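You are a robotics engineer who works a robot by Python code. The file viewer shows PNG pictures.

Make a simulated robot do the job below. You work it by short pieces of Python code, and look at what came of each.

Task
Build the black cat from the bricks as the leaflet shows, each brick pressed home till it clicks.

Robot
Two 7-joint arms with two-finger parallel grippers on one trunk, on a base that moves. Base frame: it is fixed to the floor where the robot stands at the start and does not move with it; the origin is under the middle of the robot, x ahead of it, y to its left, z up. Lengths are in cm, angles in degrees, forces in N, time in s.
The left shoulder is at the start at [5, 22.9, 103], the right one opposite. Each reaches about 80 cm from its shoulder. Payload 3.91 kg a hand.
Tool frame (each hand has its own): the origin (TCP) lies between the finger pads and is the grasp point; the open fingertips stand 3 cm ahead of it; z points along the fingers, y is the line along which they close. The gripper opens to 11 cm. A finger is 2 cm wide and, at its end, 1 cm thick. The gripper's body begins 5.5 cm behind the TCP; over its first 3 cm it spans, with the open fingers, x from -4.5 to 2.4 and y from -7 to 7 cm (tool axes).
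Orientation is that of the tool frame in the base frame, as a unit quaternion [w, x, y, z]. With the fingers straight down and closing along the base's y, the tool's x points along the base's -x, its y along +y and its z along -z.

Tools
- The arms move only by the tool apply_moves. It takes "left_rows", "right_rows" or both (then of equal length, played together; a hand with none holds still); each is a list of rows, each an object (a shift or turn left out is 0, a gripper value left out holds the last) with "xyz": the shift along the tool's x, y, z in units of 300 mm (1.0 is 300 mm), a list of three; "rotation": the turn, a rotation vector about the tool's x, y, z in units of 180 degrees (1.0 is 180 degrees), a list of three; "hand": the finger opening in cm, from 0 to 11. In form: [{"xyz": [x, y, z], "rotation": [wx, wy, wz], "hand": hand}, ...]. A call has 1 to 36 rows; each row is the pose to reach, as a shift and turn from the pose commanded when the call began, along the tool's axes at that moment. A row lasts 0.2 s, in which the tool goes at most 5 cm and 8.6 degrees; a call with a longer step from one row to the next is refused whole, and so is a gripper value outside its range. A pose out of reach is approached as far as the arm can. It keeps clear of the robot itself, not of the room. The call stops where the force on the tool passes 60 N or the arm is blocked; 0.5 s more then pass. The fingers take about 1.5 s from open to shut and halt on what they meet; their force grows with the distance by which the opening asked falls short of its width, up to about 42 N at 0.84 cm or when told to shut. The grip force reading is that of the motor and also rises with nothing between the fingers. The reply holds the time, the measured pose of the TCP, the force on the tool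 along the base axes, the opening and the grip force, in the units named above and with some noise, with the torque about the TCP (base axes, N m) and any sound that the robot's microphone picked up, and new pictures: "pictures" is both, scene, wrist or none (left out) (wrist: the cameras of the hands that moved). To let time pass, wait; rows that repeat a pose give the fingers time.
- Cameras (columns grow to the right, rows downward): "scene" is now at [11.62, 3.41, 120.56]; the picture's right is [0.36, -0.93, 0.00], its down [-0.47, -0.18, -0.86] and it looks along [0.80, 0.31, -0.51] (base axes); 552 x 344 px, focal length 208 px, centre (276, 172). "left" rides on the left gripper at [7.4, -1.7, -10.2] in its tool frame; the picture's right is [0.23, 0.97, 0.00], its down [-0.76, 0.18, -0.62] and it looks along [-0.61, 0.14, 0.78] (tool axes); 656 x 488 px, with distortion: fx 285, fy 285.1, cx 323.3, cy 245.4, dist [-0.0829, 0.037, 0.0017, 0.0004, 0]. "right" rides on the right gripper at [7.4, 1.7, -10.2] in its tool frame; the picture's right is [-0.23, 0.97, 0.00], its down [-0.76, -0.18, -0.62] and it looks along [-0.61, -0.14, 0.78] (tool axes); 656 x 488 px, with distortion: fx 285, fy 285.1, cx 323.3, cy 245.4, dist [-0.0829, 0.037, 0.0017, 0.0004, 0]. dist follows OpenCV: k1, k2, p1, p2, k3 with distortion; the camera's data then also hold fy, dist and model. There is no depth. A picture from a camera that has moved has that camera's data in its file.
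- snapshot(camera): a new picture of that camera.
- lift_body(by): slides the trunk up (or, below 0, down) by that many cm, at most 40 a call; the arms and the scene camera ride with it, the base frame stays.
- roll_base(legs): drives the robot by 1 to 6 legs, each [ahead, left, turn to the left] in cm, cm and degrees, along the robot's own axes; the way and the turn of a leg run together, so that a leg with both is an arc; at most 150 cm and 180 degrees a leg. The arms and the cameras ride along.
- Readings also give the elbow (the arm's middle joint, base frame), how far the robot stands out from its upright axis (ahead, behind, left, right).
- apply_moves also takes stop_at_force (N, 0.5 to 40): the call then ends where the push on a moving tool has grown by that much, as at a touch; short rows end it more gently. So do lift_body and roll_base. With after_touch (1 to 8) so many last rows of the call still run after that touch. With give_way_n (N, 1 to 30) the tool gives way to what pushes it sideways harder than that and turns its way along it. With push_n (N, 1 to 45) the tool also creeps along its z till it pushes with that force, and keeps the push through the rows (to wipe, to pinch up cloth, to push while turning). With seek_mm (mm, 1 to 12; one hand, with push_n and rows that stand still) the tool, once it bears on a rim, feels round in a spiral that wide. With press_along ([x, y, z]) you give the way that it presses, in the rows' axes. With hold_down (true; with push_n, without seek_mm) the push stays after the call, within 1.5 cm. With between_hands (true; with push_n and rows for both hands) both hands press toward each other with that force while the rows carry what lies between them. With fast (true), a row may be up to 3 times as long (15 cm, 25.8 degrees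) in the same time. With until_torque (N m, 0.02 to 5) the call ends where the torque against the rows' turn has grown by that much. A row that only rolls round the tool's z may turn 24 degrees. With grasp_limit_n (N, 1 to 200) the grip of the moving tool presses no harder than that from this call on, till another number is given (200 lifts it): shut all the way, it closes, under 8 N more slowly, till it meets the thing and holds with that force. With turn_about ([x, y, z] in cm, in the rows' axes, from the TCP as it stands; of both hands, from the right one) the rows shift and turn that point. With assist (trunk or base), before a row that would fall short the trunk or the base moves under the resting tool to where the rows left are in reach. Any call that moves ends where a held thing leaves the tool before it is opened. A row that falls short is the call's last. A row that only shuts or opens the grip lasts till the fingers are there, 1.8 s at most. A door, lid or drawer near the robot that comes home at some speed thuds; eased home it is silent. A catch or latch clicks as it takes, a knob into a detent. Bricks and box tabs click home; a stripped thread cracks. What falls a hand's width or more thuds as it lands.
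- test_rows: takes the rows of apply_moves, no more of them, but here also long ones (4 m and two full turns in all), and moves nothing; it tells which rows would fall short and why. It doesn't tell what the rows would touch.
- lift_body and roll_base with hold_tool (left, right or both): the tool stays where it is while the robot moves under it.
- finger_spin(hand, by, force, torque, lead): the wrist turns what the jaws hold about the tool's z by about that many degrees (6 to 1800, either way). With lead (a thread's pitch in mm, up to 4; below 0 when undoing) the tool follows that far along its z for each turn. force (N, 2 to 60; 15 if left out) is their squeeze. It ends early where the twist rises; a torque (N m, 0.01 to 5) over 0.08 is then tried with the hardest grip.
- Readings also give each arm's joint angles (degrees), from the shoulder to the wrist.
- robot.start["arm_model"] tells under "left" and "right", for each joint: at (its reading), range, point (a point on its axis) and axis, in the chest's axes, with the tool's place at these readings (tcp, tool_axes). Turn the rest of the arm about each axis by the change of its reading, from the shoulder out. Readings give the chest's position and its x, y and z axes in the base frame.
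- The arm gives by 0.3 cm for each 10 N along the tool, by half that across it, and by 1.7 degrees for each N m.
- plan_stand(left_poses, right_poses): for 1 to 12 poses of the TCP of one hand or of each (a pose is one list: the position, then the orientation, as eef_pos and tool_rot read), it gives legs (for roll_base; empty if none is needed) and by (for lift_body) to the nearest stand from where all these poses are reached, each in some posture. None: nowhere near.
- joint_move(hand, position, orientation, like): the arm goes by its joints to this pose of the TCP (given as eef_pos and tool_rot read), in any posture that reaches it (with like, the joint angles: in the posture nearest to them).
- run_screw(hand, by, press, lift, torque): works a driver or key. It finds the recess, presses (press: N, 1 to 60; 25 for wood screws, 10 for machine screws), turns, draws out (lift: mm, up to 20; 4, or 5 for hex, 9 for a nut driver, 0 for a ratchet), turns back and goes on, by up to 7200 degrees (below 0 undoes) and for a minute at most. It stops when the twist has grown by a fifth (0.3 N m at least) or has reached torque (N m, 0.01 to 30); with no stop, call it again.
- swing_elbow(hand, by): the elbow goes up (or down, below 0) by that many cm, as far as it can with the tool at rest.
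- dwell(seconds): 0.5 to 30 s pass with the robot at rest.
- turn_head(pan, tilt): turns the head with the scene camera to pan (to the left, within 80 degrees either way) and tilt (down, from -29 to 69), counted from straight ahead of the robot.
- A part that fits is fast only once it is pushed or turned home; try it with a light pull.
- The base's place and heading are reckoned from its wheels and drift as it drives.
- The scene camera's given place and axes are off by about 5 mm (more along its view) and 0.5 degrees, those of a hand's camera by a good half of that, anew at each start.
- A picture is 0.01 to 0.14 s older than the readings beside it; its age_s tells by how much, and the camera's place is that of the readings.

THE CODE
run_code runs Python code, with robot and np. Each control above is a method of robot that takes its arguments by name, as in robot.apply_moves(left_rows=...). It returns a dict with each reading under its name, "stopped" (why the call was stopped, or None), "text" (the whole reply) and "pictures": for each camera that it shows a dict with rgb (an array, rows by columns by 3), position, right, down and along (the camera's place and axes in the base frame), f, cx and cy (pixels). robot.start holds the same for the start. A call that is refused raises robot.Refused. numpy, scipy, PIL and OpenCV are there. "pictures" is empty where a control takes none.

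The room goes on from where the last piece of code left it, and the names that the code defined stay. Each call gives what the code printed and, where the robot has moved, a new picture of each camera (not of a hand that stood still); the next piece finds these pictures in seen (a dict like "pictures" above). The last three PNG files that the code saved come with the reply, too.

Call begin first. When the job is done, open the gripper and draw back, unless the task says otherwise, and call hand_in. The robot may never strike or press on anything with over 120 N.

Request:
begin()

```text
The code runs in /workdir/runs/start0.
t: 0.0
left_eef_pos: [44.38, 36.47, 100.97]
left_tool_rot: [0.0, -0.001, 1.0, 0.0]
left_force: [-0.2, 0.4, -0.6]
left_moment: [0.05, 0.03, 0.01]
left_gripper_width: 10.98
left_grasp_force: 0.1
left_joint angles: [-27.8, 128.9, 33.1, 92.8, 123.7, -87.6, 22.5]
left_elbow: [16.1, 46.23, 120.24]
right_eef_pos: [49.36, -3.2, 105.06]
right_tool_rot: [-0.001, 0.0, 1.0, 0.001]
right_force: [0.3, 0.1, 0.8]
right_moment: [0.03, -0.02, 0.0]
right_gripper_width: 11.01
right_grasp_force: 0.1
right_joint angles: [105.5, 9.9, -72.9, 67.5, -82.6, 113.8, -118.5]
right_elbow: [34.73, -26.34, 111.9]
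trunk travel left (down, up): [-25.0, 25.3]
robot x, y, heading: [0.27, -0.24, -0.0]
stands out: [54.0, 29.5, 53.5, 33.4]
chest position: [0.04, -0.09, 102.96]
chest axes: [[1.0, 0.0, 0.0], [0.0, 1.0, 0.0], [0.0, 0.0, 1.0]]
head pan, tilt: [21.4, 30.3]
at 0 s; pictures: scene, right, left
```

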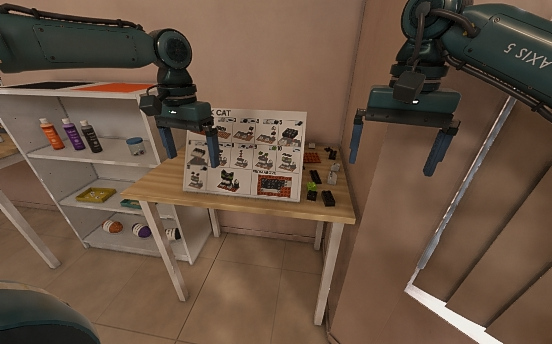

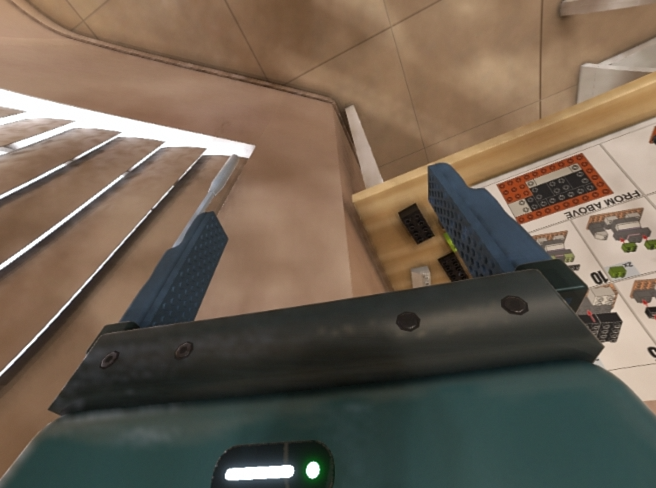

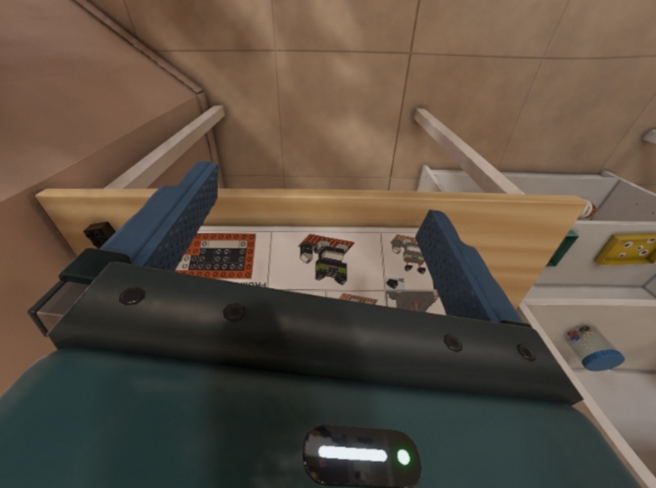

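```python
from PIL import Image
import cv2
print(robot.start.keys())
for k,v in robot.start['pictures'].items():
    print(k,{a:b for a,b in v.items() if a!='rgb'})
print(robot.start['arm_model'])
im=robot.start['pictures']['scene']['rgb']
Image.fromarray(im[90:240,160:380]).resize((1320,900),Image.LANCZOS).save('a.png')
```

```text
dict_keys(['stopped', 'text', 't', 'left_eef_pos', 'left_tool_rot', 'left_force', 'left_moment', 'left_gripper_width', 'left_grasp_force', 'left_joint angles', 'left_elbow', 'right_eef_pos', 'right_tool_rot', 'right_force', 'right_moment', 'right_gripper_width', 'right_grasp_force', 'right_joint angles', 'right_elbow', 'trunk travel left (down, up)', 'robot x, y, heading', 'stands out', 'chest position', 'chest axes', 'head pan, tilt', 'pictures', 'arm_model'])
scene {'position': array([ 11.62,   3.41, 120.56]), 'right': array([ 0.3648, -0.9311,  0.    ]), 'down': array([-0.4702, -0.1842, -0.8631]), 'along': array([ 0.8036,  0.3148, -0.505 ]), 'f': 208.1, 'cx': 276.0, 'cy': 172.0, 'age_s': 0.018}
right {'position': array([ 41.82,  -1.48, 115.23]), 'right': array([ 2.266e-01,  9.740e-01, -9.000e-04]), 'down': array([ 0.7614, -0.1766,  0.6238]), 'along': array([ 0.6074, -0.142 , -0.7815]), 'f': 285.0, 'cx': 323.3, 'cy': 245.4, 'fy': 285.1, 'dist': array([-0.0829,  0.037 ,  0.0017,  0.0004,  0.    ]), 'model': 'radial', 'age_s': 0.021}
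left {'position': array([ 37.11,  34.63, 111.34]), 'right': array([-0.2292,  0.9734,  0.    ]), 'down': array([0.7617, 0.1794, 0.6226]), 'along': array([ 0.606 ,  0.1428, -0.7825]), 'f': 285.0, 'cx': 323.3, 'cy': 245.4, 'fy': 285.1, 'dist': array([-0.0829,  0.037 ,  0.0017,  0.0004,  0.    ]), 'model': 'radial', 'age_s': 0.031}
{'left': {'at': [-27.8, 128.93, 33.12, 92.81, 123.68, -87.58, 22.49], 'range': [[-66.0, 170.0], [-23.0, 147.0], [-147.0, 147.0], [2.0, 144.0], [-164.0, 164.0], [-115.0, 115.0], [-172.0, 172.0]], 'point': [[5.0, 16.46, 0.0], [5.0, 22.9, 0.0], [7.73, 30.13, 5.17], [15.96, 46.33, 17.2], [25.51, 44.19, 17.91], [44.35, 36.42, 17.05], [44.35, 36.42, 11.55]], 'axis': [[0.0, -1.0, 0.0], [0.8846, 0.0, -0.4664], [-0.2931, -0.7779, -0.5558], [0.1795, 0.5263, -0.8312], [-0.9236, 0.3811, 0.0419], [-0.3815, -0.9244, -0.0005], [-0.0005, -0.0003, 1.0]], 'slides': [False, False, False, False, False, False, False], 'tcp': [44.36, 36.42, -1.95], 'tool_axes': [[-1.0, -0.0011, -0.0005], [-0.0011, 1.0, 0.0003], [0.0005, 0.0003, -1.0]]}, 'right': {'at': [105.46, 9.88, -72.87, 67.54, -82.62, 113.77, -118.47], 'range': [[-66.0, 170.0], [-23.0, 147.0], [-147.0, 147.0], [2.0, 144.0], [-164.0, 164.0], [-115.0, 115.0], [-172.0, 172.0]], 'point': [[5.0, -16.46, 0.0], [5.0, -22.9, 0.0], [13.83, -24.5, 2.44], [34.59, -26.34, 8.8], [40.48, -19.65, 12.9], [49.38, -3.24, 21.12], [49.38, -3.24, 15.62]], 'axis': [[0.0, -1.0, 0.0], [0.2666, 0.0, -0.9638], [0.9495, -0.1716, 0.2626], [-0.3035, -0.2901, 0.9076], [0.4363, 0.8045, 0.403], [-0.879, 0.4767, -0.0001], [0.0, -0.0001, -1.0]], 'slides': [False, False, False, False, False, False, False], 'tcp': [49.38, -3.24, 2.12], 'tool_axes': [[-1.0, 0.0001, 0.0], [0.0001, 1.0, -0.0001], [0.0, -0.0001, -1.0]]}}
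at 0 s; pictures: a.png
```

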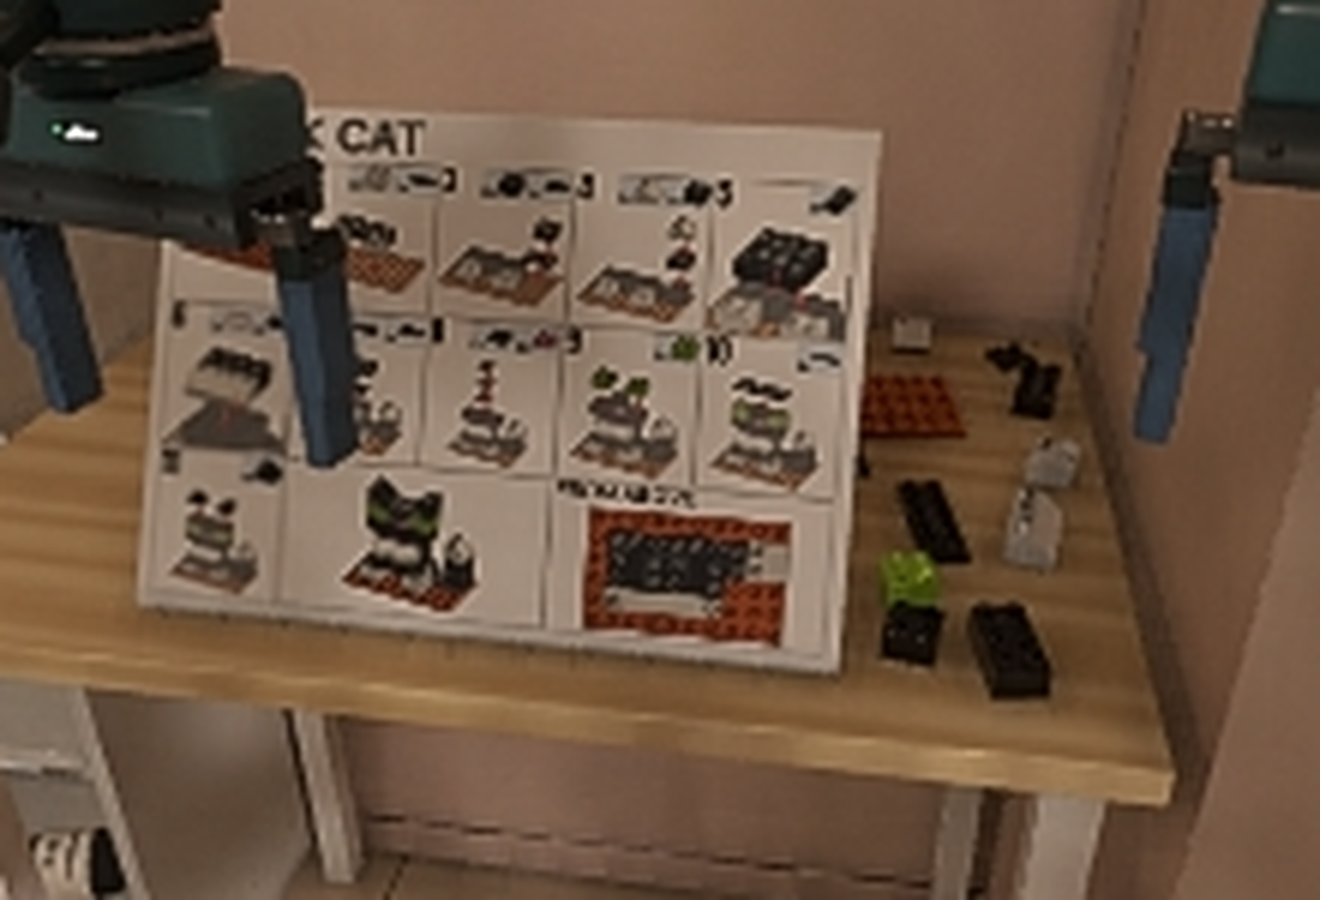

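```python
from scipy.spatial.transform import Rotation as Rot
np.set_printoptions(precision=2,suppress=True,linewidth=150)
def Kof(p):
    return np.array([[p['f'],0,p['cx']],[0,p.get('fy',p['f']),p['cy']],[0,0,1.]])
def dof(p): return np.array(p.get('dist',np.zeros(5)),float)
def Rof(p): return np.array([p['right'],p['down'],p['along']],float)
def ray(p,u,v):
    n=cv2.undistortPointsIter(np.array([[[u,v]]],float),Kof(p),dof(p),None,None,(3,50,1e-9))[0,0]
    d=Rof(p).T@np.array([n[0],n[1],1.]); return np.array(p['position'],float),d/np.linalg.norm(d)
def onz(p,u,v,z):
    o,d=ray(p,u,v); return o+d*(z-o[2])/d[2]
def proj(p,X):
    X=np.atleast_2d(np.array(X,float)); c=(X-p['position'])@Rof(p).T
    x=c[:,0]/c[:,2]; y=c[:,1]/c[:,2]; k1,k2,p1,p2,k3=dof(p); r2=x*x+y*y
    s=1+k1*r2+k2*r2**2+k3*r2**3
    xd=x*s+2*p1*x*y+p2*(r2+2*x*x); yd=y*s+p1*(r2+2*y*y)+2*p2*x*y
    return np.stack([xd*p['f']+p['cx'],yd*p.get('fy',p['f'])+p['cy']],1)
def tri(obs):
    A=np.zeros((3,3));b=np.zeros(3)
    for p,u,v in obs:
        o,d=ray(p,u,v); M=np.eye(3)-np.outer(d,d); A+=M;b+=M@o
    X=np.linalg.solve(A,b)
    return X,[np.round(proj(p,X)[0]-[u,v],1) for p,u,v in obs]
P=robot.start['pictures']
print(tri([(P['scene'],355.5,219),(P['left'],37,193),(P['right'],353,200)]))
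print(tri([(P['scene'],121,193),(P['left'],585,202)]))
```

```text
(array([64.85, -1.89, 75.68]), [array([-0. ,  0.9]), array([-1.4,  0.6]), array([1. , 0.8])])
(array([47.21, 75.67, 77.1 ]), [array([0.8, 0.2]), array([ 2.5, -0.1])])
at 0 s; pictures: none, as the robot has not moved
```

```python
S=P['scene']
for uv in [(183,191),(299.5,202),(313,196),(328,200),(311,187),(315,177),(332,178),(335,167),(333,154),(312,146),(321,162),(317,153),(338,147)]:
    print(uv,onz(S,*uv,76.5))
ims=[]
for pan,tilt in [(-50,45),(0,60),(65,40)]:
    r=robot.turn_head(pan=pan,tilt=tilt); ims.append(r['pictures']['scene']['rgb'])
Image.fromarray(np.vstack(ims)).save('a.png')
r=robot.turn_head(pan=21,tilt=30)
```

```text
(183, 191) [56.72 57.3  76.5 ]
(299.5, 202) [66.01 16.23 76.5 ]
(313, 196) [70.96 12.74 76.5 ]
(328, 200) [70.6   7.48 76.5 ]
(311, 187) [76.18 14.67 76.5 ]
(315, 177) [83.75 14.8  76.5 ]
(332, 178) [85.47  8.31 76.5 ]
(335, 167) [95.17  8.44 76.5 ]
(333, 154) [108.29  11.16  76.5 ]
(312, 146) [114.29  23.02  76.5 ]
(321, 162) [97.65 15.04 76.5 ]
(317, 153) [106.56  18.73  76.5 ]
(338, 147) [117.98   9.94  76.5 ]
at 7 s; pictures: scene, a.png
```

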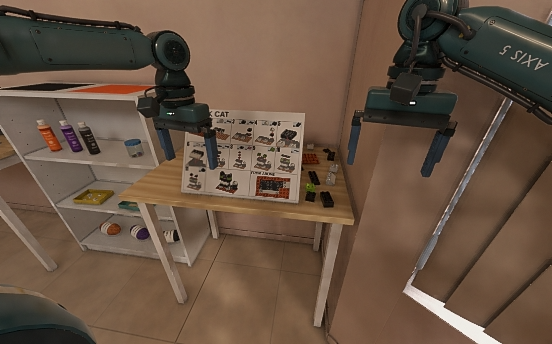

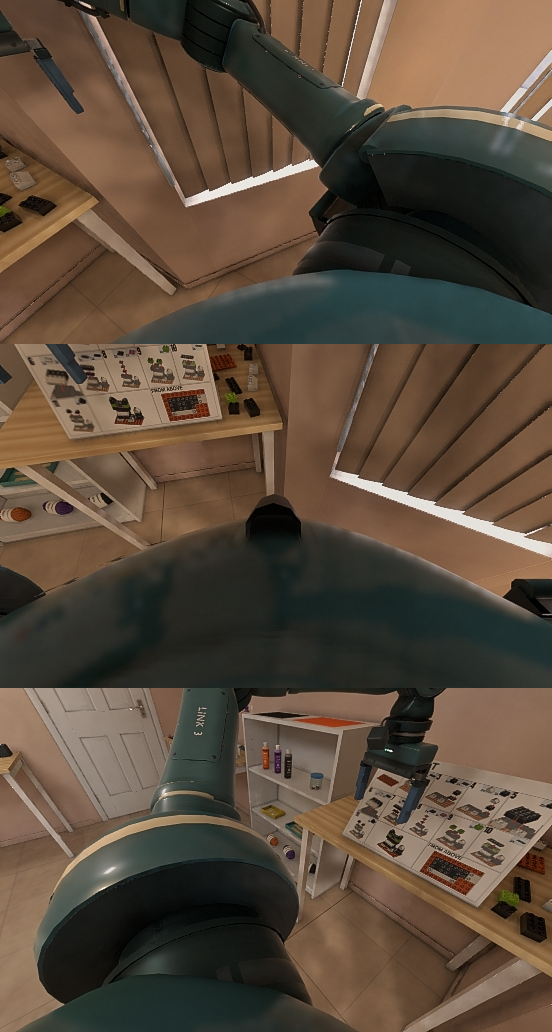

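```python
R0=P['right'];L0=P['left']
for uv in [(336,98),(200,70),(50,26),(0,8),(350,150)]: print('R',uv,onz(R0,*uv,0))
for uv in [(208,92),(130,42),(75,0),(219,150),(220,185),(217,110),(422,112),(420,167),(560,174)]: print('L',uv,onz(L0,*uv,0))
for uv in [(329,330),(322,250),(221,231),(318,324),(183,301),(215,235),(316,249),(192,264),(84,246)]: print('S',uv,onz(S,*uv,0))
Image.fromarray(L0['rgb']).resize((1312,976),Image.LANCZOS).save('a.png')
Image.fromarray(R0['rgb']).resize((1312,976),Image.LANCZOS).save('b.png')
```

```text
R (336, 98) [64.08 -1.92  0.  ]
R (200, 70) [ 43.45 -47.1    0.  ]
R (50, 26) [ 21.02 -88.94   0.  ]
R (0, 8) [ 15.24 -99.64   0.  ]
R (350, 150) [84.9  -0.32  0.  ]
L (208, 92) [64.43 -1.35  0.  ]
L (130, 42) [ 54.6  -26.53   0.  ]
L (75, 0) [ 47.79 -40.25   0.  ]
L (219, 150) [85.33  3.06  0.  ]
L (220, 185) [101.04   3.77   0.  ]
L (217, 110) [70.    1.97  0.  ]
L (422, 112) [53.37 76.05  0.  ]
L (420, 167) [73.65 84.45  0.  ]
L (560, 174) [ 61.41 145.25   0.  ]
S (329, 330) [67.68 -3.05  0.  ]
S (322, 250) [114.64   9.22   0.  ]
S (221, 231) [103.9   85.21  -0.  ]
S (318, 324) [68.3  2.6  0. ]
S (183, 301) [52.09 74.9   0.  ]
S (215, 235) [98.83 87.1   0.  ]
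S (316, 249) [113.95  13.31   0.  ]
S (192, 264) [72.61 86.25  0.  ]
S (84, 246) [ 56.14 167.99   0.  ]
at 7 s; pictures: a.png, b.png
```

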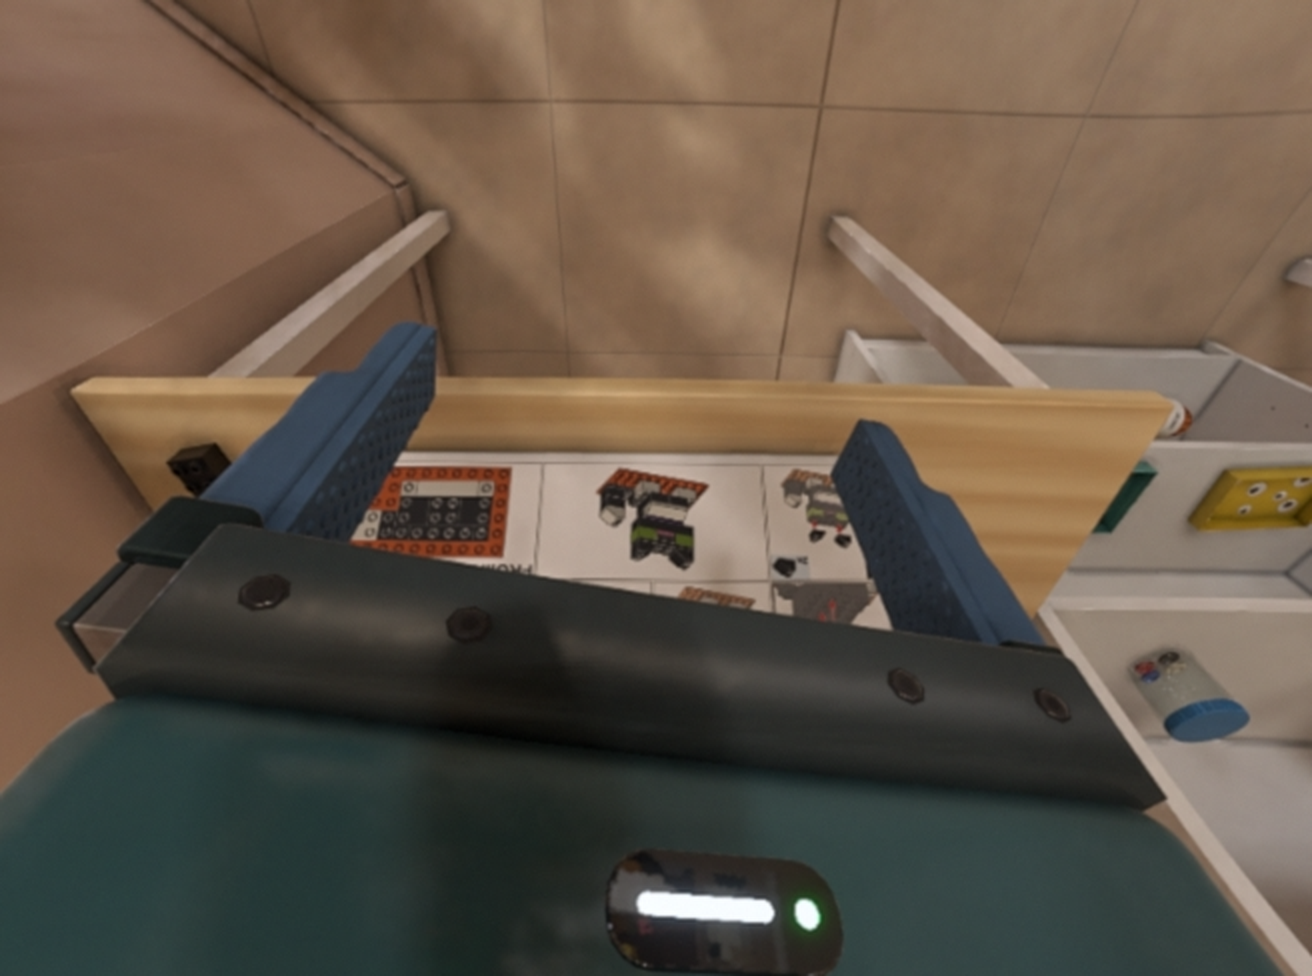

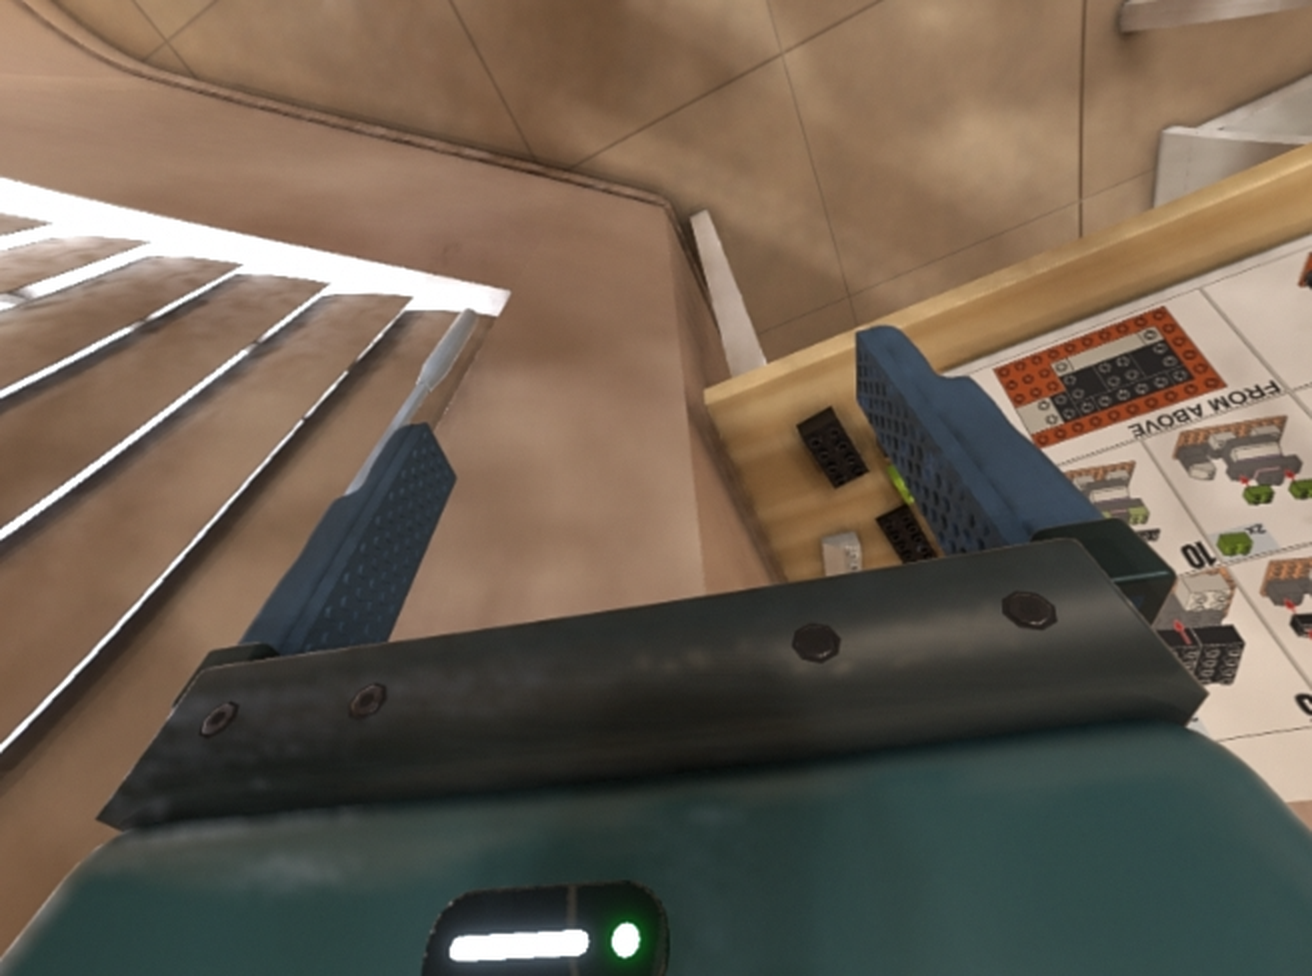

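```python
TH=np.radians(12.8)
U=np.array([np.cos(TH),np.sin(TH),0]);V=np.array([-np.sin(TH),np.cos(TH),0]);Z=np.array([0,0,1.])
O=np.array([64.85,-1.89,0])
def T(X): X=np.array(X,float)-O; return np.array([X@U,X@V,X[...,2]]).T
def B(u,v,z): return O+u*U+v*V+z*Z
o,d=ray(S,307,112); v0=T(onz(S,299.5,202,76))[1]
t=(v0-T(o)[1])/(d@V); print('top right',T(o+t*d), 'bottom',T(onz(S,299.5,202,76)),T(onz(S,183,191,76)))
last={}
def upd(r):
    global last
    last=r; return r
def q2R(q): return Rot.from_quat([q[1],q[2],q[3],q[0]])
def R2q(R): q=R.as_quat(); return [q[3],q[0],q[1],q[2]]
def pose(h,r=None):
    r=r or last
    return np.array(r[h+'_eef_pos'],float),q2R(r[h+'_tool_rot'])
def brief(r,h=None):
    for hh in ([h] if h else ['left','right']):
        p,R=pose(hh,r)
        print(hh,'pos',p,'T',T(p),'F',r[hh+'_force'],'M',r[hh+'_moment'],'w',r[hh+'_gripper_width'],'gf',r[hh+'_grasp_force'],'elb',T(r[hh+'_elbow']))
    if r.get('stopped'): print('STOPPED',r['stopped'])
r=upd(robot.lift_body(by=24)); print(r['text'])
r=upd(robot.turn_head(pan=18,tilt=40))
im=r['pictures']['scene']['rgb']; S1=r['pictures']['scene']
Image.fromarray(im[60:240,130:400]).resize((1350,900),Image.LANCZOS).save('a.png')
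```

```text
top right [85.27 17.41 86.39] bottom [ 5.78 17.41 76.  ] [ 5.82 60.01 76.  ]
t: 10.3
left_eef_pos: [44.43, 36.39, 124.95]
left_tool_rot: [0.0, -0.001, 1.0, 0.0]
left_force: [0.5, 1.1, -0.2]
left_moment: [0.01, 0.03, 0.01]
left_gripper_width: 10.98
left_grasp_force: 0.2
left_joint angles: [-27.8, 128.9, 33.0, 92.8, 123.7, -87.5, 22.4]
left_elbow: [16.0, 46.19, 144.23]
right_eef_pos: [49.35, -3.29, 129.08]
right_tool_rot: [-0.001, 0.0, 1.0, 0.001]
right_force: [-0.7, -0.2, -0.8]
right_moment: [0.0, -0.01, -0.02]
right_gripper_width: 11.01
right_grasp_force: 0.1
right_joint angles: [105.4, 9.9, -72.9, 67.6, -82.6, 113.7, -118.4]
right_elbow: [34.55, -26.67, 135.68]
trunk travel left (down, up): [-49.0, 1.3]
robot x, y, heading: [0.27, -0.24, -0.0]
stands out: [54.0, 29.5, 53.6, 33.4]
chest position: [-0.01, -0.03, 126.91]
chest axes: [[1.0, 0.0, -0.0001], [0.0, 1.0, 0.0], [0.0001, 0.0, 1.0]]
head pan, tilt: [21.0, 30.0]
at 11 s; pictures: scene, right, left, a.png
```

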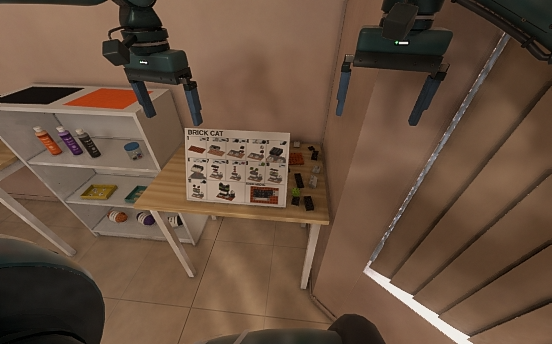

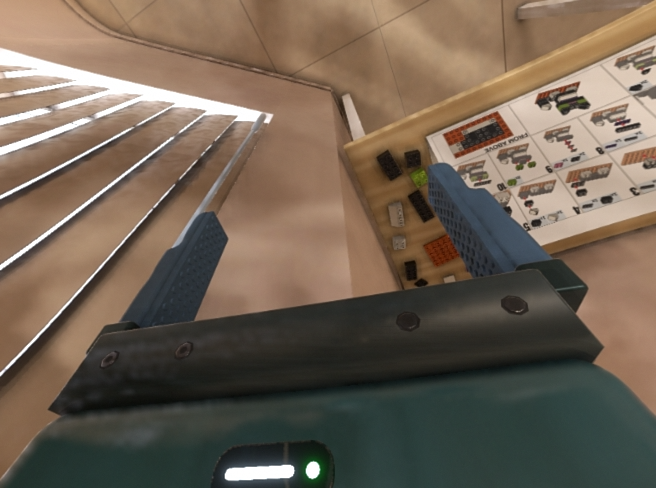

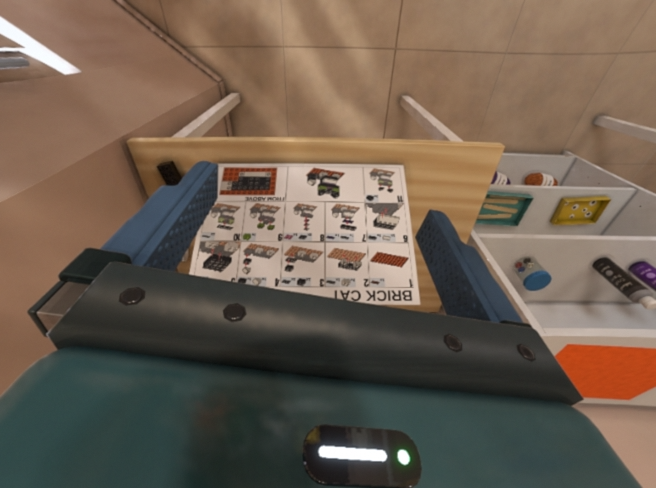

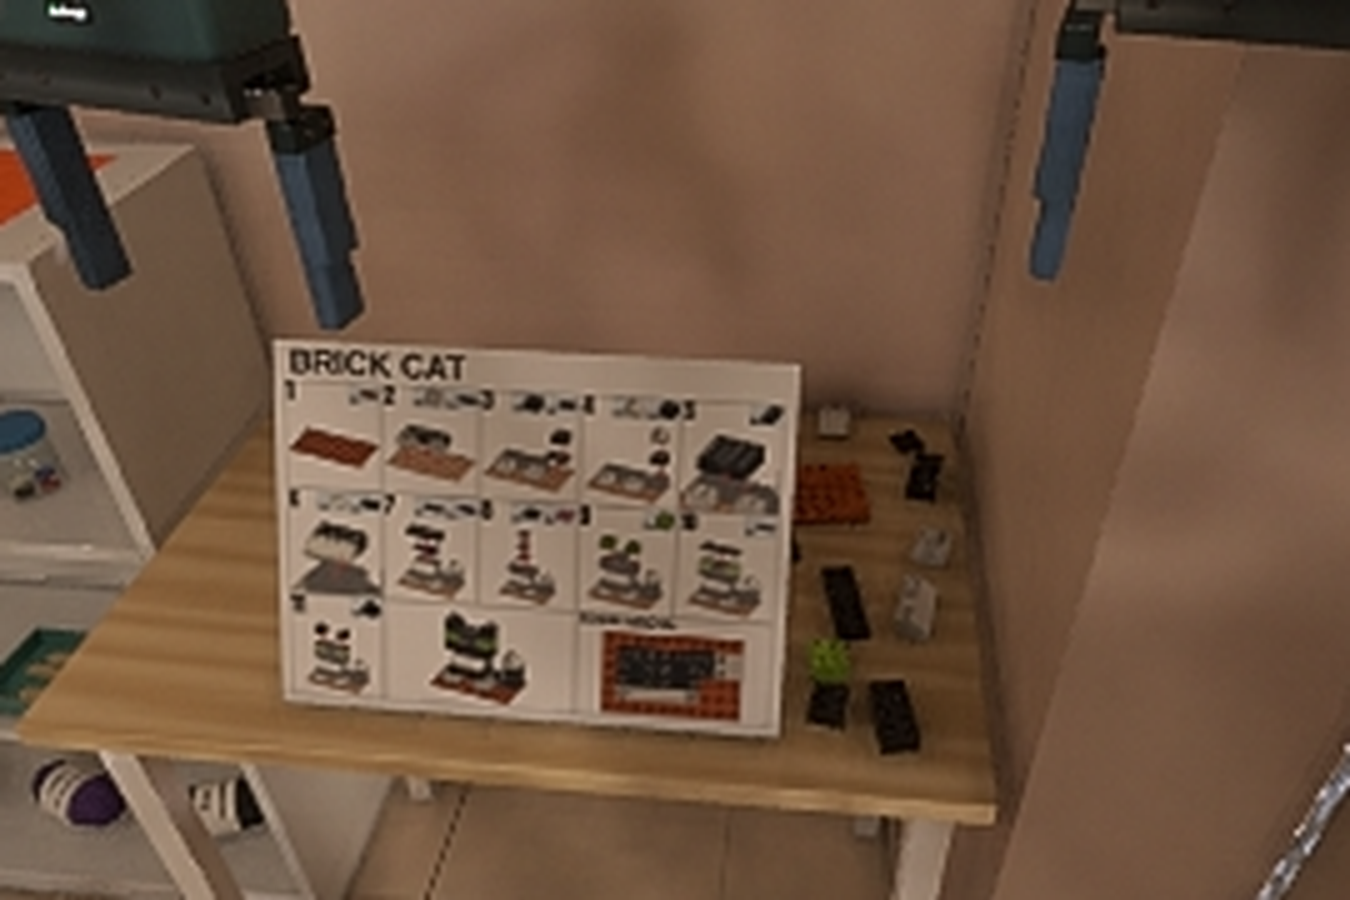

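```python
L1=seen['left'];R1=seen['right'];S1=seen['scene']
for obs in [[(S1,184.7,128),(L1,420,305)],[(S1,290,133),(S,307,112)],[(S1,286,207.5),(S,299.5,202),(R1,427,137)],[(S1,186.5,200.5),(L1,404,164),(S,183,191)],[(S1,329,221),(R1,344,148),(L1,127,140),(L0,36,194),(R0,353,200)],[(S1,134,206),(L1,504,144),(L0,587,201)]]:
    X,e=tri(obs); print(T(X),e)
for uv in [(321,143),(296,143),(303,163),(303,153)]: print(T(onz(S1,*uv,76)))
```

```text
[ 19.95  59.12 103.09] [array([ 0.2, -0.2]), array([ 0.4, -0.4])]
[ 20.15  17.25 102.75] [array([0.1, 0. ]), array([-0.1, -0. ])]
[ 5.39 17.34 76.29] [array([-0.2, -0.1]), array([0.2, 0.1]), array([-0.2, -0. ])]
[ 5.14 59.55 76.57] [array([0.3, 0.1]), array([0.2, 0. ]), array([-0.2, -0.1])]
[ 0.06 -0.05 75.69] [array([0.5, 1. ]), array([ 0.9, -0.4]), array([-0.1,  0.6]), array([-0.6, -0. ]), array([0.8, 1.2])]
[ 0.22 80.11 76.54] [array([-0. ,  0.2]), array([-0.2,  0.1]), array([0.4, 0.5])]
[57.3  -1.02 76.  ]
[55.97 13.89 76.  ]
[36.64  9.91 76.  ]
[45.86  9.82 76.  ]
at 11 s; pictures: none, as the robot has not moved
```

```python
def mkrows(p0,R0_,way,step=3.5,astep=7.0,hand=None,hold=0,ease=True):
    rows=[];pa,Ra=p0,R0_
    for (pb,Rb) in way:
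        pb=np.array(pb,float)
        dr=(Ra.inv()*Rb).as_rotvec()
        n=max(1,int(np.ceil(max(np.linalg.norm(pb-pa)/step,np.degrees(np.linalg.norm(dr))/astep)-1e-6)))
        for i in range(1,n+1):
            s=i/n; p=pa+(pb-pa)*s; R=Ra*Rot.from_rotvec(dr*s)
            row={'xyz':(R0_.inv().apply(p-p0)/30).tolist(),'rotation':((R0_.inv()*R).as_rotvec()/np.pi).tolist()}
            if hand is not None: row['hand']=hand
            rows.append(row)
        pa,Ra=pb,Rb
    rows+= [dict(rows[-1]) for _ in range(hold)]
    return rows
def mv(h,pos=None,R=None,step=3.5,astep=7.0,hand=None,hold=0,way=None,**kw):
    p0,R0_=pose(h)
    if way is None: way=[(p0 if pos is None else pos,R0_ if R is None else R)]
    rows=mkrows(p0,R0_,way,step,astep,hand,hold)
    assert len(rows)<=36,len(rows)
    r=upd(robot.apply_moves(**{h+'_rows':rows},**kw))
    if r.get('stopped'): print('STOPPED',r['stopped'])
    return r
def tst(h,way,step=30,astep=60):
    p0,R0_=pose(h)
    rows=mkrows(p0,R0_,way,step,astep)
    r=robot.test_rows(**{h+'_rows':rows}); return r['text']
RT=Rot.from_rotvec([0,0,TH])
def Rdown(yaw=0,pitch=0,roll=0):
    # fingers down, camera on the robot's side at yaw 0 (table frame); pitch>0 swings the fingers ahead
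    return RT*Rot.from_euler('z',yaw,degrees=True)*Rot.from_euler('y',-pitch,degrees=True)*Rot.from_euler('x',roll,degrees=True)*Rot.from_euler('y',180,degrees=True)
CAM={'left':np.array([7.4,-1.7,-10.2]),'right':np.array([7.4,1.7,-10.2])}
r=upd(robot.lift_body(by=-10))
la=np.array([14.8,0,26.5]);la/=np.linalg.norm(la); ln=np.array([-la[2],0,la[0]])
def LP(v,s,d=0): return B(*(np.array([5.3,v,76.4])+la*s+ln*d))
Rl=Rdown(0,51)
print(Rl.as_matrix())
def leafpose(v,s,d=18):
    c=LP(v,s-4,d); return c-Rl.apply(CAM['left'])
for v,s in [(53,23),(38,23),(23,23),(23,5),(53,5)]:
    print(T(leafpose(v,s)),tst('left',[(leafpose(v,s),Rl)]))
```

```text
[[-0.61 -0.22  0.76]
 [-0.14  0.98  0.17]
 [-0.78 -0.   -0.63]]
[ 11.43  54.7  101.1 ] every row is in reach
[ 11.43  39.7  101.1 ] every row is in reach
[ 11.43  24.7  101.1 ] left hand would fall short: row 2 (row 2: joint 1, 2 at its end (1 is at the shoulder); short by 4.4 cm and 8.0 degrees; another posture of the arm reaches the last pose; with assist the robot looks for a place from which the rows are in reach)
[ 2.66 24.7  85.38] left hand would fall short: row 2 (row 2: joint 1, 2 at its end (1 is at the shoulder); short by 8.1 cm and 12.0 degrees; another posture of the arm reaches the last pose; with assist the robot looks for a place from which the rows are in reach)
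[ 2.66 54.7  85.38] left hand would fall short: row 2 (row 2: joint 1 at its end (1 is at the shoulder); short by 0.8 cm and 1.0 degrees; another posture of the arm reaches the last pose; with assist the robot looks for a place from which the rows are in reach)
at 13 s; pictures: scene, right, left
```

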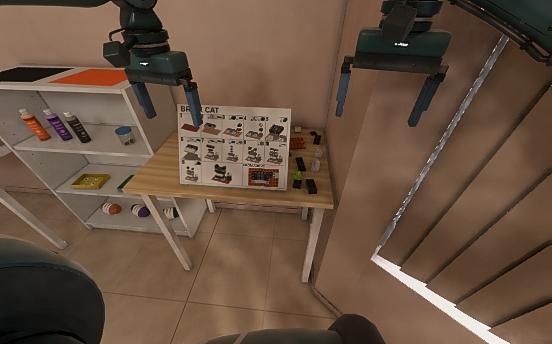

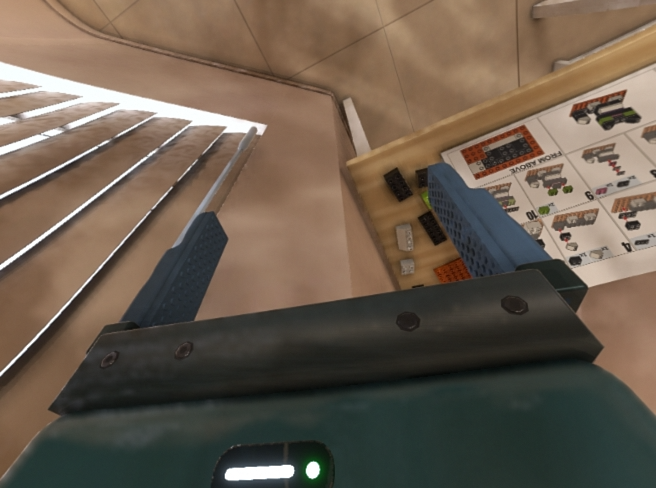

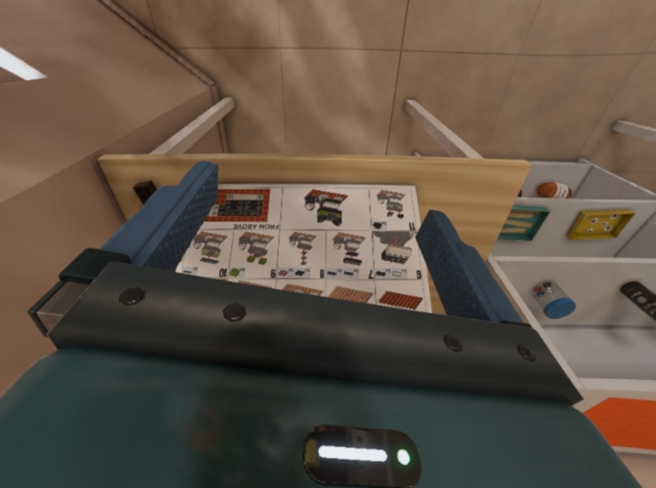

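```python
def rect(p,v0,v1,s0,s1,ppc=40,interp=cv2.INTER_CUBIC):
    vs=v0-np.arange(int((v0-v1)*ppc))/ppc; ss=s0-np.arange(int((s0-s1)*ppc))/ppc
    VV,SS=np.meshgrid(vs,ss)
    X=LP(0,0)[None]+VV.reshape(-1,1)*V+SS.reshape(-1,1)*(LP(0,1)-LP(0,0))
    uv=proj(p,X).astype(np.float32).reshape(VV.shape+(2,))
    return cv2.remap(p['rgb'],uv[...,0],uv[...,1],interp)
def save(im,n='a.png'): Image.fromarray(np.clip(im,0,255).astype(np.uint8)).save(n)
r=mv('left',leafpose(50,22,21),Rl,pictures='wrist'); brief(r,'left')
LP1=r['pictures']['left']
save(rect(LP1,62,34,31,10))
```

```text
left pos [ 61.13  50.41 101.6 ] T [  7.96  51.82 101.6 ] F [-0.1, 0.4, 0.0] M [-0.01, 0.02, 0.01] w 10.98 gf 0.1 elb [-32.93  59.34 126.23]
at 15 s; pictures: scene, left, a.png
```

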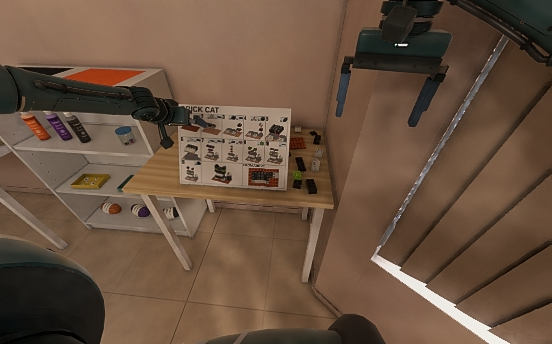

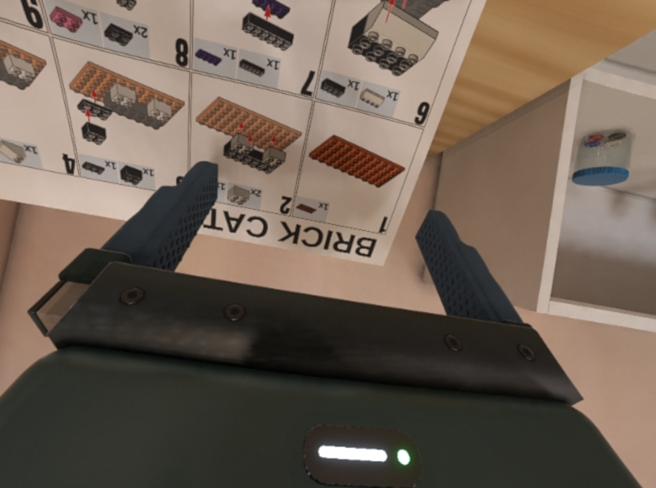

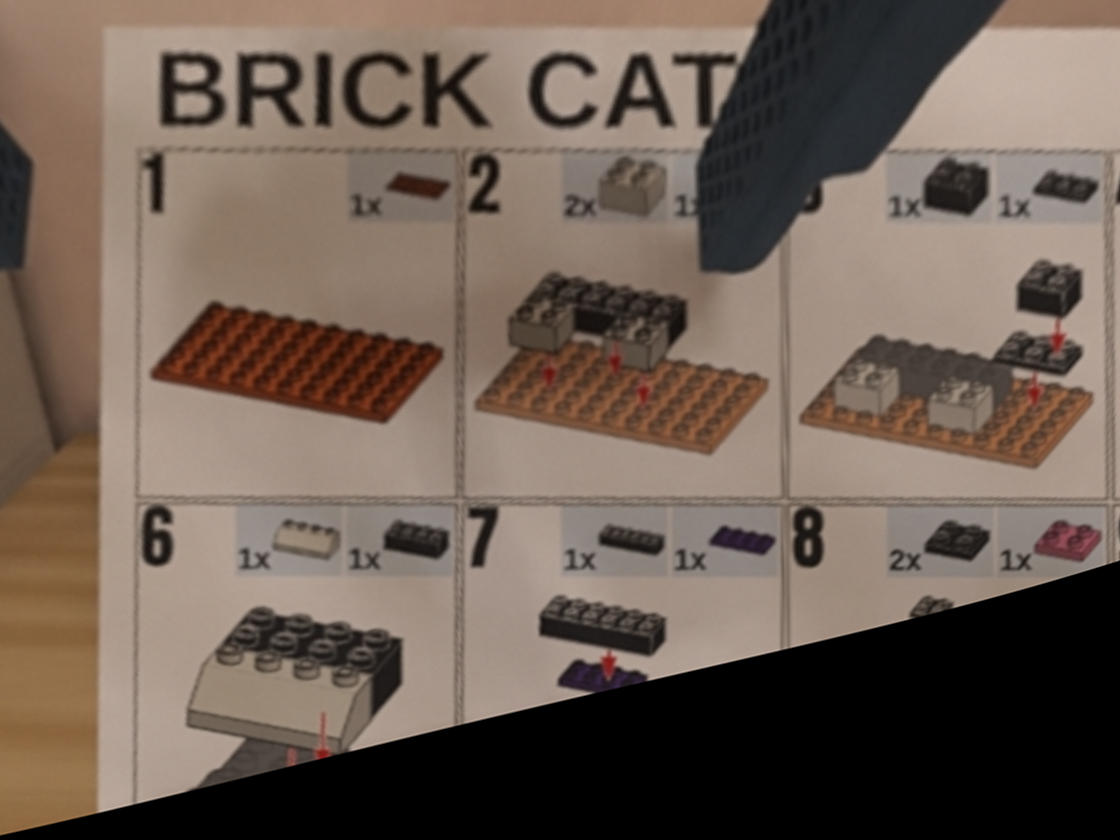

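```python
LEAF={}
def colv(i): return 54.45-8.1*i
def rows_(j): return 22.9-8.85*j
def shot(i,j,d=17.2,**kw):
    r=mv('left',leafpose(colv(i)-1.2,rows_(j)+1.5,d),Rl,pictures='wrist',hold=1,**kw)
    LEAF[(i,j)]=r['pictures']['left']; 
    print(i,j,T(pose('left')[0]),T(leafpose(colv(i)-1.2,rows_(j)+1.5,d)),r['left_force'])
def panel(i,j,p=None,ppc=70):
    return rect(p or LEAF[(i,j)],colv(i)+4.4,colv(i)-4.4,rows_(j)+4.7,rows_(j)-4.7,ppc)
for i in range(3): shot(i,0)
save(np.hstack([panel(i,0) for i in range(3)]))
```

```text
0 0 [ 12.99  55.12 101.96] [ 12.81  54.95 101.93] [-0.2, 0.1, -0.5]
1 0 [ 13.01  46.67 101.74] [ 12.81  46.85 101.93] [0.1, 0.3, 0.0]
2 0 [ 12.58  38.54 101.59] [ 12.81  38.75 101.93] [-0.4, 0.5, 0.0]
at 18 s; pictures: scene, left, a.png
```

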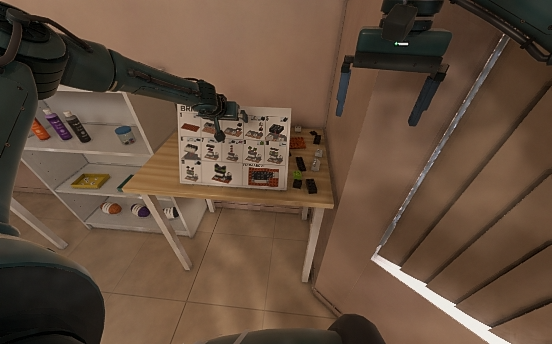

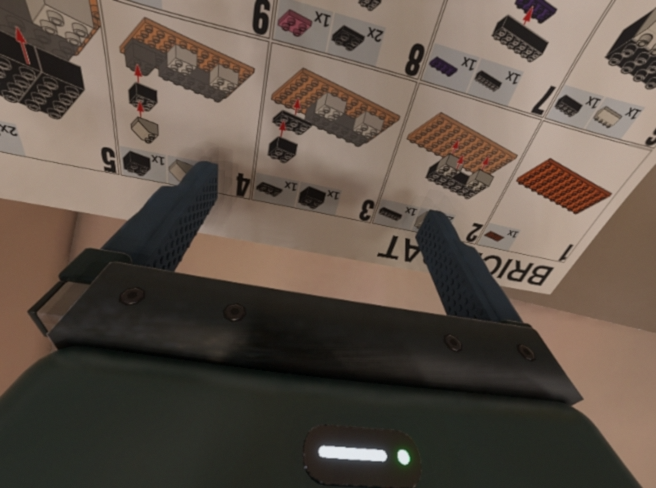

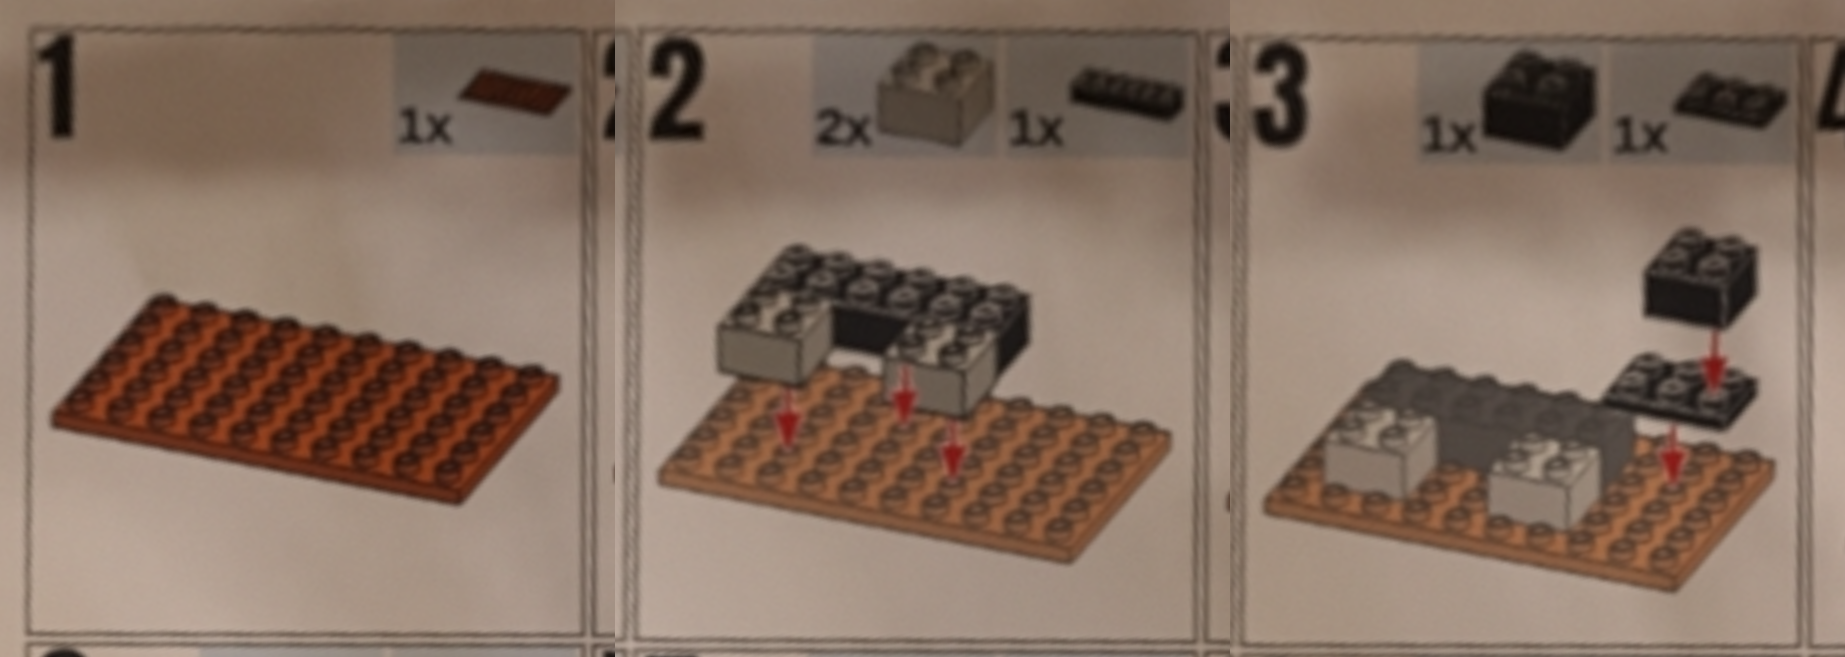

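```python
r=upd(robot.lift_body(by=-16,hold_tool='left')); brief(r); print(r['left_joint angles'])
for i,j in [(3,0),(4,0),(4,1),(0,1),(0,2),(3.5,2)]:
    print(i,j,tst('left',[(leafpose(colv(i)-1.2,rows_(j)+1.5,17.2),Rl)]))
```

```text
left pos [ 68.5   38.6  101.95] T [ 12.53  38.68 101.95] F [-0.4, 1.1, -0.5] M [-0.01, 0.03, 0.01] w 10.98 gf 0.0 elb [-29.71  50.47 116.86]
right pos [ 49.27  -3.27 103.21] T [-15.5    2.11 103.21] F [0.1, 0.3, 0.2] M [-0.01, -0.04, -0.01] w 11.01 gf 0.0 elb [-34.65 -17.07 110.11]
[-47.8, 142.3, 36.9, 70.1, 94.6, -39.0, 45.1]
3 0 every row is in reach
4 0 left hand would fall short: row 1 (row 1: joint 1, 2 at its end (1 is at the shoulder); short by 5.1 cm and 0.0 degrees; another posture of the arm reaches the last pose; with assist the robot looks for a place from which the rows are in reach)
4 1 left hand would fall short: row 1 (row 1: joint 1, 2 at its end (1 is at the shoulder); short by 1.7 cm and 0.0 degrees; another posture of the arm reaches the last pose; with assist the robot looks for a place from which the rows are in reach)
0 1 every row is in reach
0 2 every row is in reach
3.5 2 every row is in reach
at 21 s; pictures: scene, right
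```

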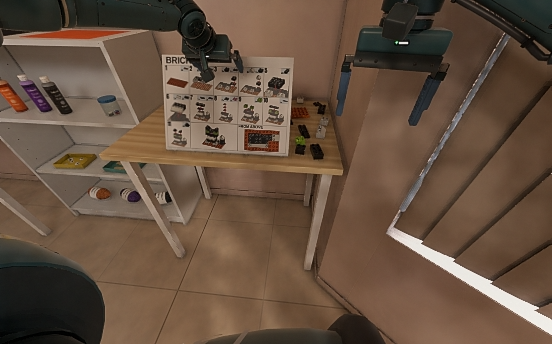

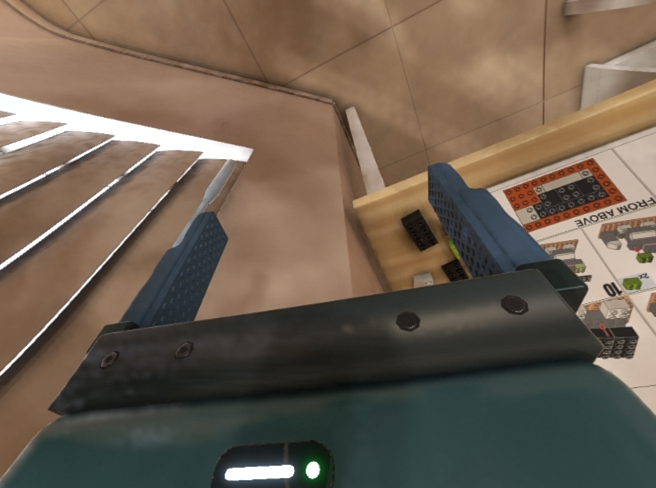

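```python
shot(3.2,0);shot(3.5,1)
for i in [3,2,1,0]: shot(i,1)
for i in [0,1.5,3.5]: shot(i,2)
save(np.hstack([panel(3,0,LEAF[(3.2,0)],90),panel(4,0,LEAF[(3.2,0)],90)]),'a.png')
save(np.hstack([panel(i,1) for i in range(3)]),'b.png')
save(np.hstack([panel(3,1),panel(4,1,LEAF[(3.5,1)]),panel(0,2)]),'c.png')
```

```text
3.2 0 [ 12.56  29.11 101.83] [ 12.81  29.03 101.93] [0.1, 0.2, -0.7]
3.5 1 [ 8.56 26.56 94.1 ] [ 8.5 26.6 94.2] [-0.5, -0.2, -0.5]
3 1 [ 8.57 30.51 94.21] [ 8.5  30.65 94.2 ] [0.7, 0.1, 0.2]
2 1 [ 8.64 38.77 94.03] [ 8.5  38.75 94.2 ] [1.0, -0.8, 0.0]
1 1 [ 8.47 46.76 94.36] [ 8.5  46.85 94.2 ] [-0.1, -0.5, 0.3]
0 1 [ 8.69 54.92 94.33] [ 8.5  54.95 94.2 ] [-0.2, 0.7, 0.1]
0 2 [ 4.   55.12 86.3 ] [ 4.18 54.95 86.48] [0.8, -0.4, -0.2]
1.5 2 [ 4.14 42.62 86.46] [ 4.18 42.8  86.48] [-0.3, -0.2, -0.8]
3.5 2 [ 4.03 26.61 86.55] [ 4.18 26.6  86.48] [0.1, -0.2, -0.3]
Traceback (most recent call last):
  File "code11", line 7, in <module>
    save(np.hstack([panel(3,1),panel(4,1,LEAF[(3.5,1)]),panel(0,2)]),'c.png')
         ~~~~~~~~~^^^^^^^^^^^^^^^^^^^^^^^^^^^^^^^^^^^^^^^^^^^^^^^^^^
ValueError: all the input array dimensions except for the concatenation axis must match exactly, but along dimension 0, the array at index 0 has size 658 and the array at index 2 has size 657
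at 32 s; pictures: scene, left, a.png, b.png
```

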